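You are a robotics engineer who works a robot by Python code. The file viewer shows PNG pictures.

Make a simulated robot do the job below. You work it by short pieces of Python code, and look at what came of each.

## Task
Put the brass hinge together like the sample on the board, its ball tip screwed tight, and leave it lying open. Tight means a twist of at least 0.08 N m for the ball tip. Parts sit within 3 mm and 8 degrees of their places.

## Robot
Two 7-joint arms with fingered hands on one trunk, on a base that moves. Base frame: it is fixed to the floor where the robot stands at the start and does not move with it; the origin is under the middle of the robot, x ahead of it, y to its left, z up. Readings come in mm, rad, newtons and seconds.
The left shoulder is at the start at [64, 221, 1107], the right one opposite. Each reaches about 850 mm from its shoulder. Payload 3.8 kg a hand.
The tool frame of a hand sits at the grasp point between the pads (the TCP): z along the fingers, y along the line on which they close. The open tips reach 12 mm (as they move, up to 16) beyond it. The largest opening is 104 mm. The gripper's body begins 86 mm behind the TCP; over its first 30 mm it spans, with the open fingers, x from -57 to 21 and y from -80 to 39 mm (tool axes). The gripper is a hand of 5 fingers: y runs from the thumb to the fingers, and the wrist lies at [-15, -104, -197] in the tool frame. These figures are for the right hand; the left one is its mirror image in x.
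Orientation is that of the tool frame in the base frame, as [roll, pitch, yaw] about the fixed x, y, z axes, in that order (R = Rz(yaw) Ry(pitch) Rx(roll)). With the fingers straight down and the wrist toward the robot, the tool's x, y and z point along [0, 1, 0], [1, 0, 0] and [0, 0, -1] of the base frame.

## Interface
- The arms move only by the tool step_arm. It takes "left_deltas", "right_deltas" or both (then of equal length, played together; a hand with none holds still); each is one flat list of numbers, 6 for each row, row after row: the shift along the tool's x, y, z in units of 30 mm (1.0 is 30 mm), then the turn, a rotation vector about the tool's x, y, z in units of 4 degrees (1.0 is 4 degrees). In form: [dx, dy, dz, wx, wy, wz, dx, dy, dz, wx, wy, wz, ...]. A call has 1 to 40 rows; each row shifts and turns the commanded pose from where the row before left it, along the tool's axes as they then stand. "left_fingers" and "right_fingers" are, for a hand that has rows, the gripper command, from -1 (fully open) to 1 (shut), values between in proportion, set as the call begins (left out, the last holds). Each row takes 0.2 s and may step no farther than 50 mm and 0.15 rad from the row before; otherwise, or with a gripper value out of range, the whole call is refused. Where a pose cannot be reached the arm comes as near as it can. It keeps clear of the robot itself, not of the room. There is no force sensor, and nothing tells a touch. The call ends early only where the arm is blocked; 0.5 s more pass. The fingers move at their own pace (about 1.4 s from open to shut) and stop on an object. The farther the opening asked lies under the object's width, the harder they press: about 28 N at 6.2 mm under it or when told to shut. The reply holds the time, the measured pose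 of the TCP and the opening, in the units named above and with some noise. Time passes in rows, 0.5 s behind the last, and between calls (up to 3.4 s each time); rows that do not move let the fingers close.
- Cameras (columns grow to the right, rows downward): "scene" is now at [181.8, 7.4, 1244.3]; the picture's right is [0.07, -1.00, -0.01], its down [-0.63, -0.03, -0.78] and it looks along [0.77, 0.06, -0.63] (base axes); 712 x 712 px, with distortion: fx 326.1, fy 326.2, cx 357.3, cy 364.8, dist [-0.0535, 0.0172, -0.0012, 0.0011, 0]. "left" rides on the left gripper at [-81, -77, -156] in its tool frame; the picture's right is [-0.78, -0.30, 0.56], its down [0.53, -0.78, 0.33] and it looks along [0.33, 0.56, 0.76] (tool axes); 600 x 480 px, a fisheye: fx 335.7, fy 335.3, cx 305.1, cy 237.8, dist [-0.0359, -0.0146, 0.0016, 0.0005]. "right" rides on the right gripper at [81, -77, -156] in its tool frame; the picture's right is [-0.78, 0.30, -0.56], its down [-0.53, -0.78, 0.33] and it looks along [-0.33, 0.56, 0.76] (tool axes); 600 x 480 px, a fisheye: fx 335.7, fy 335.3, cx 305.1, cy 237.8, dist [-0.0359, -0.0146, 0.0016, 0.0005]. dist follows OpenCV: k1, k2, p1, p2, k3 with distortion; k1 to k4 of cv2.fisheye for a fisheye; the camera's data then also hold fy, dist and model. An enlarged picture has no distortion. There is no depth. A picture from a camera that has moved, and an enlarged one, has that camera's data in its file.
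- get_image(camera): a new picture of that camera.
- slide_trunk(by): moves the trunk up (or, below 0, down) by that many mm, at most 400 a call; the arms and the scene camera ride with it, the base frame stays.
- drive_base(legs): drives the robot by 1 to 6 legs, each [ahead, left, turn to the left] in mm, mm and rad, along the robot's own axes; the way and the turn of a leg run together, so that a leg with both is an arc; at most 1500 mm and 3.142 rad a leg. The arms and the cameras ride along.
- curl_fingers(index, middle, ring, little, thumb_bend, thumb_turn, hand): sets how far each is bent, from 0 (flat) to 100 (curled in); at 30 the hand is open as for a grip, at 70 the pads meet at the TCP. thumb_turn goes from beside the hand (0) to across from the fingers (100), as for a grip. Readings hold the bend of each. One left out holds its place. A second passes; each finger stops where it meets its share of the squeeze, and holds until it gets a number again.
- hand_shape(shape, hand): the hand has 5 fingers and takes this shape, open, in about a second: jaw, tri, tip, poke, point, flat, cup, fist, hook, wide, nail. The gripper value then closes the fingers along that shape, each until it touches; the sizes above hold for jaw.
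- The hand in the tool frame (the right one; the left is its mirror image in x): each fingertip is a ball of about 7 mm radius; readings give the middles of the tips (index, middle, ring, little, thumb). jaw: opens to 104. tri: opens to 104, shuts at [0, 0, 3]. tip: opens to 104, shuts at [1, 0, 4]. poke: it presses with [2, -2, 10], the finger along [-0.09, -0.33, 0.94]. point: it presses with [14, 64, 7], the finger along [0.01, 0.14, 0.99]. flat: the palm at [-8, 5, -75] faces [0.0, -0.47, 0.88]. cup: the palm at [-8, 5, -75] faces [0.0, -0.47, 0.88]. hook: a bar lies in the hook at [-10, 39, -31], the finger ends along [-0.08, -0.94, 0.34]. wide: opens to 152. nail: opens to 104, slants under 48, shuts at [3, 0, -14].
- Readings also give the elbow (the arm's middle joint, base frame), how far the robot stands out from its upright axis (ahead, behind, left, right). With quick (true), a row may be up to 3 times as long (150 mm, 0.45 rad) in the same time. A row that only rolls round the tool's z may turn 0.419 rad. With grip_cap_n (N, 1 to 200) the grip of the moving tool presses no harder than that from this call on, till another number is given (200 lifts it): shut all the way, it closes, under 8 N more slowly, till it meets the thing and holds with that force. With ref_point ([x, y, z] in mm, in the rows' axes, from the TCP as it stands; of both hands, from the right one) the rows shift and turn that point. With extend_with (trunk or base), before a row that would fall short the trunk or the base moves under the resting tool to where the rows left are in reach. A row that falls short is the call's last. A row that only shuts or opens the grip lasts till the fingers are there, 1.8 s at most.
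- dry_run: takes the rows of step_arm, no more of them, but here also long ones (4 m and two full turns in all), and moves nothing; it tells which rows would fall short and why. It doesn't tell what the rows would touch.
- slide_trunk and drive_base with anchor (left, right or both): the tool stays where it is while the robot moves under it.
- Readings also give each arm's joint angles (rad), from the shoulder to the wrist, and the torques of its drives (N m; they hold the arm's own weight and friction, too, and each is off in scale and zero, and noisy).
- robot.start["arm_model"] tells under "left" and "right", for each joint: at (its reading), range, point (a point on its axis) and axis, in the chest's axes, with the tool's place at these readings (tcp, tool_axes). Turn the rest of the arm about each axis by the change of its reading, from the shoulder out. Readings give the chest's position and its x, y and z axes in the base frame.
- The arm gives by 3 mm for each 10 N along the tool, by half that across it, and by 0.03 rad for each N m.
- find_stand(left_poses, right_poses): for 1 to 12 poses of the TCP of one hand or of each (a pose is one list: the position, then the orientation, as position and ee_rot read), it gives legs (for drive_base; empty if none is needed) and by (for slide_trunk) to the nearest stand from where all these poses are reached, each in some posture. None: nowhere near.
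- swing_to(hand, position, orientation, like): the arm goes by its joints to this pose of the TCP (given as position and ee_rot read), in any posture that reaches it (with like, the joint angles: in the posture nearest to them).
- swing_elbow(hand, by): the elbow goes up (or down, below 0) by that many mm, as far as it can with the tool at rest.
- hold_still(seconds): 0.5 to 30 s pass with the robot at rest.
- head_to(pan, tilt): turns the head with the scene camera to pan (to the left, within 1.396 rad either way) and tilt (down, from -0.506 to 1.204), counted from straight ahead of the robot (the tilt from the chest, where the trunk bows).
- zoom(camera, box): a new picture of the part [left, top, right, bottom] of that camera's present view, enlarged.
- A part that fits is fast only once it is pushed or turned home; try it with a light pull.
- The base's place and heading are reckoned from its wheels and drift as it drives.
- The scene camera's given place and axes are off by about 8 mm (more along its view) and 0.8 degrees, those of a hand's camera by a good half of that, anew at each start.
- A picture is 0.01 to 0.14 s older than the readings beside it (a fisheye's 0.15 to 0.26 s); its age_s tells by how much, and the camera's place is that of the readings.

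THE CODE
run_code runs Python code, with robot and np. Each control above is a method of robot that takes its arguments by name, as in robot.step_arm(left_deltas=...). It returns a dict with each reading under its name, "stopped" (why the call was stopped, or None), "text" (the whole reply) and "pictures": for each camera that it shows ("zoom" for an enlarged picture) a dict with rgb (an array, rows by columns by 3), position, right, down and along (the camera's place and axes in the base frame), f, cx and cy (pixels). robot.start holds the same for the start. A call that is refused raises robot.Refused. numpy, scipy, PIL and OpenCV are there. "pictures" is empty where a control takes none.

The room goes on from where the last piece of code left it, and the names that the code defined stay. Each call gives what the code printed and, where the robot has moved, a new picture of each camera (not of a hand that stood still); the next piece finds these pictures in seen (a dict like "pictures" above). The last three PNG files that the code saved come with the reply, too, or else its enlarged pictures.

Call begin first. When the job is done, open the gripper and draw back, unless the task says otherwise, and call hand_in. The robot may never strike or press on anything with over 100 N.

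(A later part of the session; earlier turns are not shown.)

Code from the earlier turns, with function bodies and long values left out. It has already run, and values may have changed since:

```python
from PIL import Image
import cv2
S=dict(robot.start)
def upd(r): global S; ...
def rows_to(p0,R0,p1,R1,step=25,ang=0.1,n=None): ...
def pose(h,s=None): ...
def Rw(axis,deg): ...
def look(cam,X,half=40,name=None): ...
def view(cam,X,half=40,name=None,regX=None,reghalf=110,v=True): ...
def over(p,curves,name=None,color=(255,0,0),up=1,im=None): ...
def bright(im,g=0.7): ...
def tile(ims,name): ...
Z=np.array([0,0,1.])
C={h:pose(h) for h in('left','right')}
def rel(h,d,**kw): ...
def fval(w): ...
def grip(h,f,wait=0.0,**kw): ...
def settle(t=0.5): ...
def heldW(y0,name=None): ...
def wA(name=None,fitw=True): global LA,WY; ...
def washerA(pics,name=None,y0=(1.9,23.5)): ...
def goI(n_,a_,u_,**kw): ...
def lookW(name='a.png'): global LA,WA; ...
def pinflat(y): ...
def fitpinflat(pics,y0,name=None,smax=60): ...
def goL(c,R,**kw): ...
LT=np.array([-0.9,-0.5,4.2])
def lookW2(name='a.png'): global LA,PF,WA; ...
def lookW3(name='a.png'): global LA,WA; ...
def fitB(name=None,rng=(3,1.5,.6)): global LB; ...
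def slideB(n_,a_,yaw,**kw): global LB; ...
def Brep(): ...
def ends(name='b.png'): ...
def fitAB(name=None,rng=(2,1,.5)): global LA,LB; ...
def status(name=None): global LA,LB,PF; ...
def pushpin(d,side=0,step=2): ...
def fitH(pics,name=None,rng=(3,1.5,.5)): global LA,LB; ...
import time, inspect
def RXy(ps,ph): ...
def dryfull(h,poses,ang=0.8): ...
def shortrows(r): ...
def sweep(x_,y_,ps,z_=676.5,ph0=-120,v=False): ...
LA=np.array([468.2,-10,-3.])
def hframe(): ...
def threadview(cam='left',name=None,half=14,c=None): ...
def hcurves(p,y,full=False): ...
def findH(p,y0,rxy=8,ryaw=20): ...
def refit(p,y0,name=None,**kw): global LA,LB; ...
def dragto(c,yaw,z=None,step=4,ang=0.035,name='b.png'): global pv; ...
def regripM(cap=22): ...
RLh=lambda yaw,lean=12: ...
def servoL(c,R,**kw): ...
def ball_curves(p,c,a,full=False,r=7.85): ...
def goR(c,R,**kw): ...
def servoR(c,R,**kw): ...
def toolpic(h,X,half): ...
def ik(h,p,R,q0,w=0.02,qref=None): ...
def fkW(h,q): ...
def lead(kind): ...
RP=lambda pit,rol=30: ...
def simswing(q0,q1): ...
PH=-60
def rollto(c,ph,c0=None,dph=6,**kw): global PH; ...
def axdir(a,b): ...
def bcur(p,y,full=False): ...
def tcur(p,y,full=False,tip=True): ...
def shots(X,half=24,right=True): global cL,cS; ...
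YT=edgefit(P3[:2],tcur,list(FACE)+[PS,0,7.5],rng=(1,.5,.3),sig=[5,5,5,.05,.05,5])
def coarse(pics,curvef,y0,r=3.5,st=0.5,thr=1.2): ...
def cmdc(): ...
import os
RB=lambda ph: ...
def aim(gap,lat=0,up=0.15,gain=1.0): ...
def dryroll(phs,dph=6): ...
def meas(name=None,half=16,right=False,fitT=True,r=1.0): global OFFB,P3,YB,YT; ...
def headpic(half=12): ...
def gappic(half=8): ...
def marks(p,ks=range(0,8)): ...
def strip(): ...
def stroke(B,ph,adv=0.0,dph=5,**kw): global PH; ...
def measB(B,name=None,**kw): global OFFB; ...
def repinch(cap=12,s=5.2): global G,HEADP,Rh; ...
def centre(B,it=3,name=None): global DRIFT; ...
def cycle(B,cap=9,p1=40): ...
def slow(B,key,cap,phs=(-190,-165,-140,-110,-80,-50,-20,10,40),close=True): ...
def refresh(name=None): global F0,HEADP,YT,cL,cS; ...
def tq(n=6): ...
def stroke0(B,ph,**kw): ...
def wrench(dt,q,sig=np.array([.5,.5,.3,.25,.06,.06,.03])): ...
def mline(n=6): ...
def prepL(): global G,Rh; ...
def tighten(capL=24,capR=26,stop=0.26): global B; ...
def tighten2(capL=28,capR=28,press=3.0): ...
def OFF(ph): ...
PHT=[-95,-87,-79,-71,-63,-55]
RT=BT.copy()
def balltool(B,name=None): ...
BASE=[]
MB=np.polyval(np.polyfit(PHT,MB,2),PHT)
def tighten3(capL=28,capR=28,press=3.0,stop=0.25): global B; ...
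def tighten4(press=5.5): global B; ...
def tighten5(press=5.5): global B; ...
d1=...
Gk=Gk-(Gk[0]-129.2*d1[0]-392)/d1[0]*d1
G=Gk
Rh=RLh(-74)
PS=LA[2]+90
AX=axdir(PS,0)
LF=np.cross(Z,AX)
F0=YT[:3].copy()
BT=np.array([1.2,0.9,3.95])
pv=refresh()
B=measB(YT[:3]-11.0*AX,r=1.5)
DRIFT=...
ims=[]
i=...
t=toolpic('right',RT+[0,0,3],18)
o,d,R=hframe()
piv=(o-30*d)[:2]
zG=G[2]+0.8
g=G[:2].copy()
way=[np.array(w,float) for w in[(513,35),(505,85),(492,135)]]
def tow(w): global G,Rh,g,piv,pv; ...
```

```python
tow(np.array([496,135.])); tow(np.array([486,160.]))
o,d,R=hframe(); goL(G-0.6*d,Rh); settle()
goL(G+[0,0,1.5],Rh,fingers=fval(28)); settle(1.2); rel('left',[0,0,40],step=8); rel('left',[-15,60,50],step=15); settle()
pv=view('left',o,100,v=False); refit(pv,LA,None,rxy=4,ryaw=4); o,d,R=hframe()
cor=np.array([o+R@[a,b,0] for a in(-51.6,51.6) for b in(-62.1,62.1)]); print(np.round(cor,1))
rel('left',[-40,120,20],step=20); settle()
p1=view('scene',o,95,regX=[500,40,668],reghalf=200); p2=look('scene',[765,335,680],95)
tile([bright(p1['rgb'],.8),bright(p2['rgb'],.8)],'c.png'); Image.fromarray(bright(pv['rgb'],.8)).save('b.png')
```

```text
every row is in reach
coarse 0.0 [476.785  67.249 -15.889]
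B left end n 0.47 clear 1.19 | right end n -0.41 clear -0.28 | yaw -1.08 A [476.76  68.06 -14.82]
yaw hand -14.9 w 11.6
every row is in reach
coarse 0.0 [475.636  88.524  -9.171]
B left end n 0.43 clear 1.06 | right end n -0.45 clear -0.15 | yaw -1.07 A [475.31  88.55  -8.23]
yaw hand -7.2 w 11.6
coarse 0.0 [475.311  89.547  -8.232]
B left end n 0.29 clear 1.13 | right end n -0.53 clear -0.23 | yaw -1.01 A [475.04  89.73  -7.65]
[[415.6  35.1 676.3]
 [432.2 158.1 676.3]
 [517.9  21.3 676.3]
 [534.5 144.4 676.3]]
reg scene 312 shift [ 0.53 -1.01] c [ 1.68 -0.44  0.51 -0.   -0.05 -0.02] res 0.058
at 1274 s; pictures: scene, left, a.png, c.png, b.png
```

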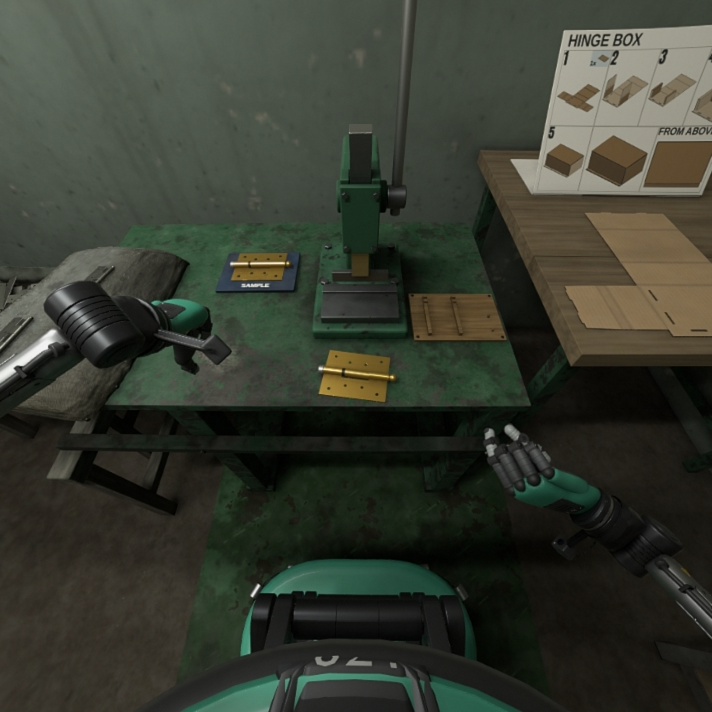

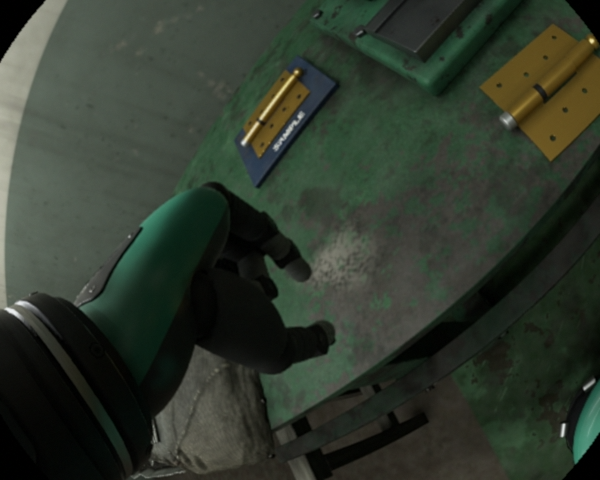

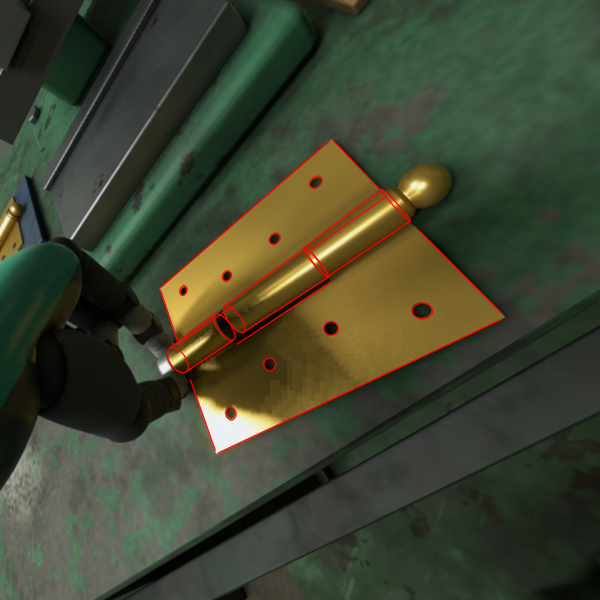

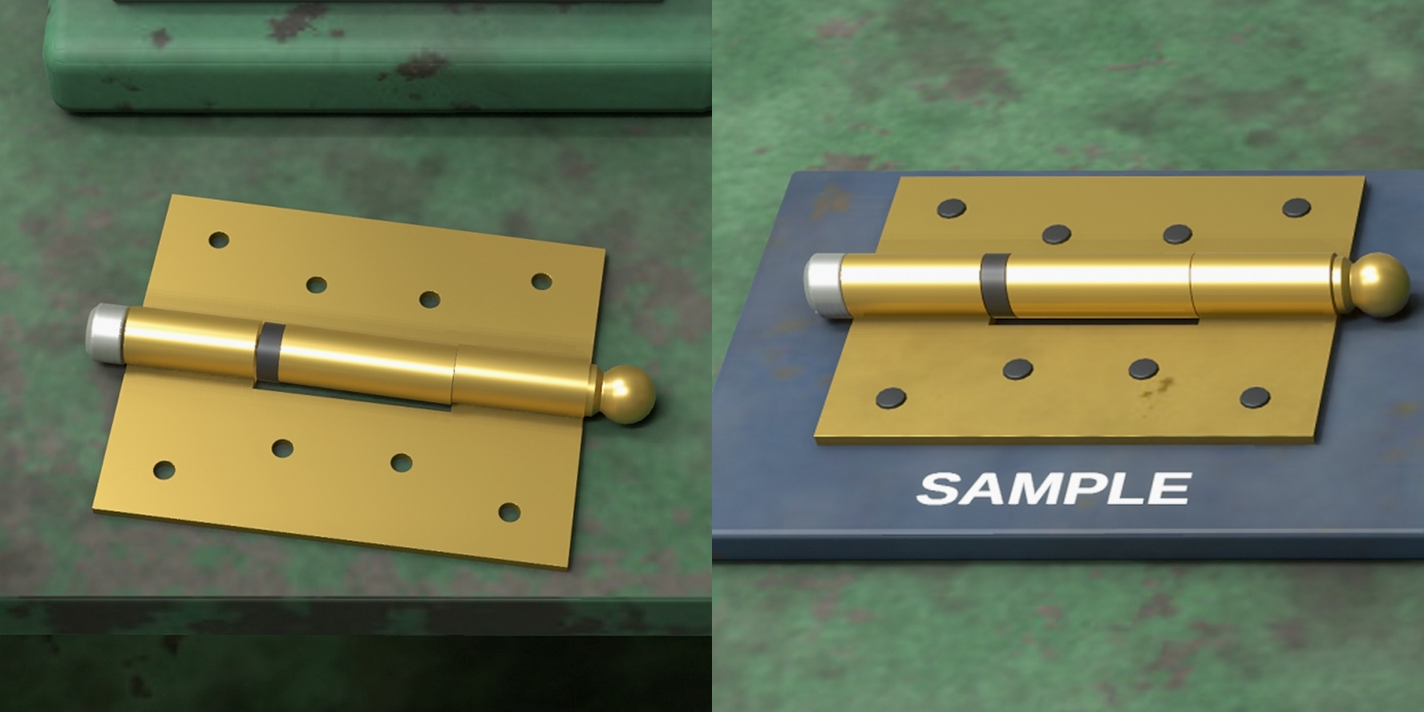

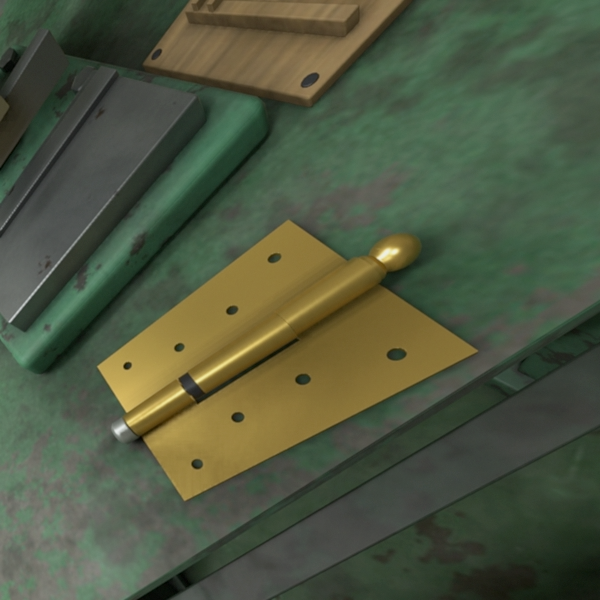

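```python
grip('left',-1,wait=0.5,grip_cap_n=200); grip('right',-1,wait=0.5,grip_cap_n=200); settle(3)
o,d,R=hframe(); p1=view('scene',o,95,regX=[500,40,668],reghalf=200); fitH([p1],None,rng=(1.5,1,.5)); Image.fromarray(bright(p1['rgb'],.8)).save('a.png')
print(np.round(pose('left')[0]),np.round(pose('right')[0]),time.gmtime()[3:5])
```

```text
left width 104.0 [30.0, 93.0, 95.0, 96.0, 33.0, 98.0] [[-0.4, 58.4, 1.7], [9.6, -4.5, -47.1], [-0.2, -58.8, 1.8]]
right width 103.1 [31.0, 93.0, 95.0, 96.0, 30.0, 97.0] [[-0.4, 58.8, 3.3], [-8.5, -3.0, -47.3], [0.2, -58.7, 2.6]]
reg scene 311 shift [ 0.48 -0.98] c [ 1.58 -0.49  0.55 -0.01 -0.05 -0.02] res 0.063
B left end n 0.17 clear 1.23 | right end n -0.67 clear -0.32 | yaw -1.03 A [475.08  89.72  -7.61]
[431. 340. 792.] [ 323. -134.  739.] (4, 56)
at 1282 s; pictures: scene, right, left, a.png
```

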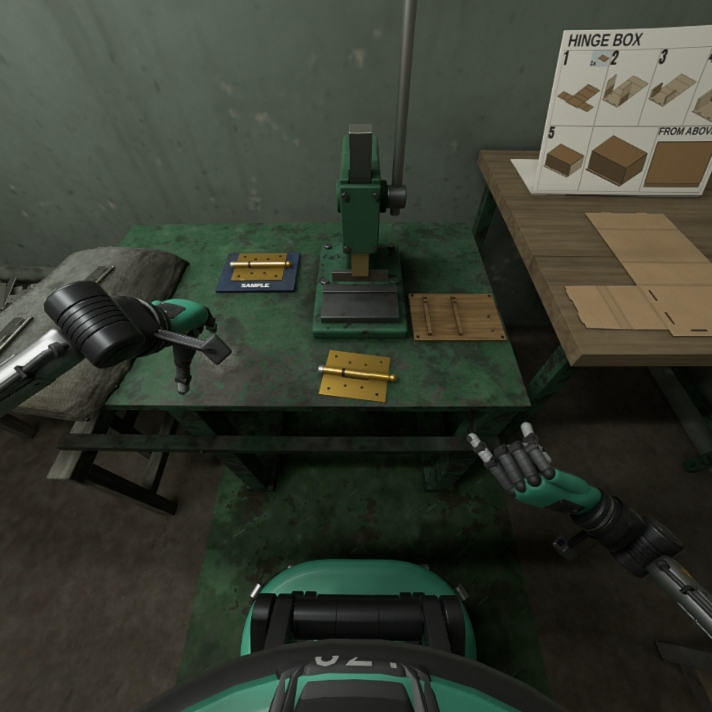

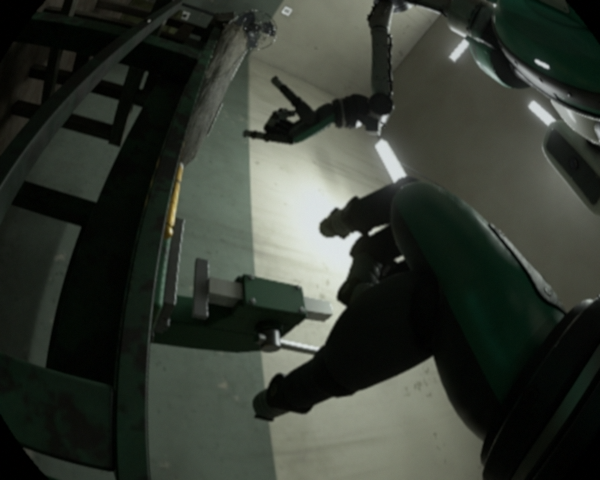

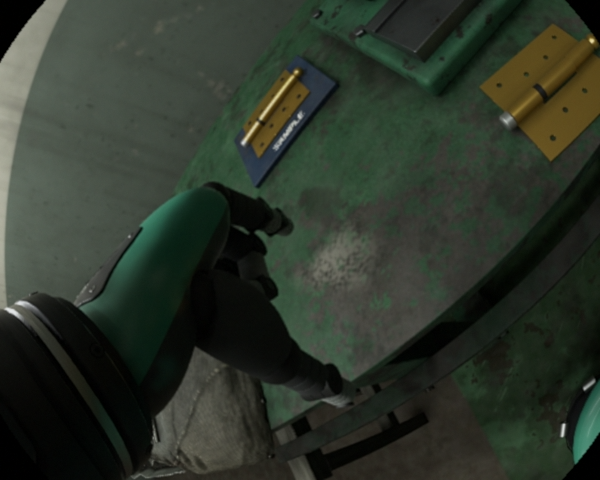

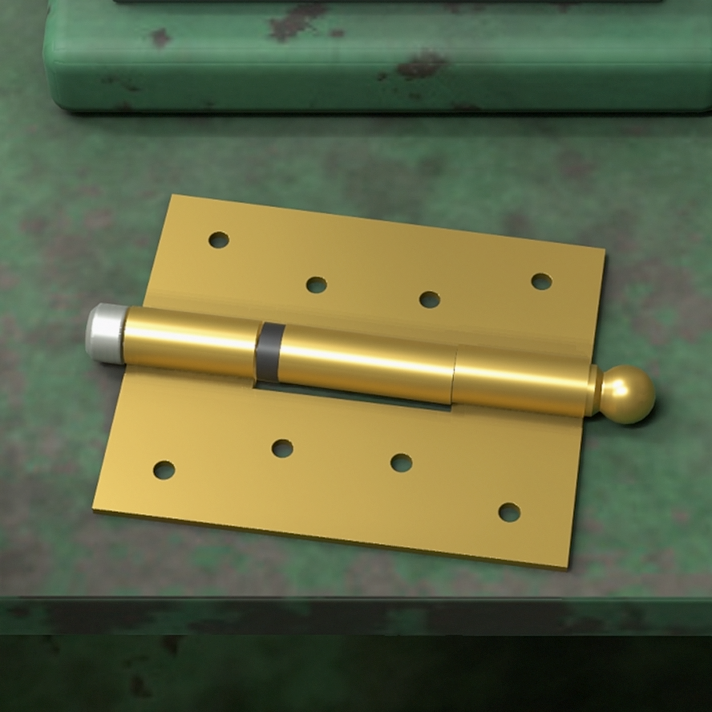

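Request:
hand_in()

```text
Handed in.
```

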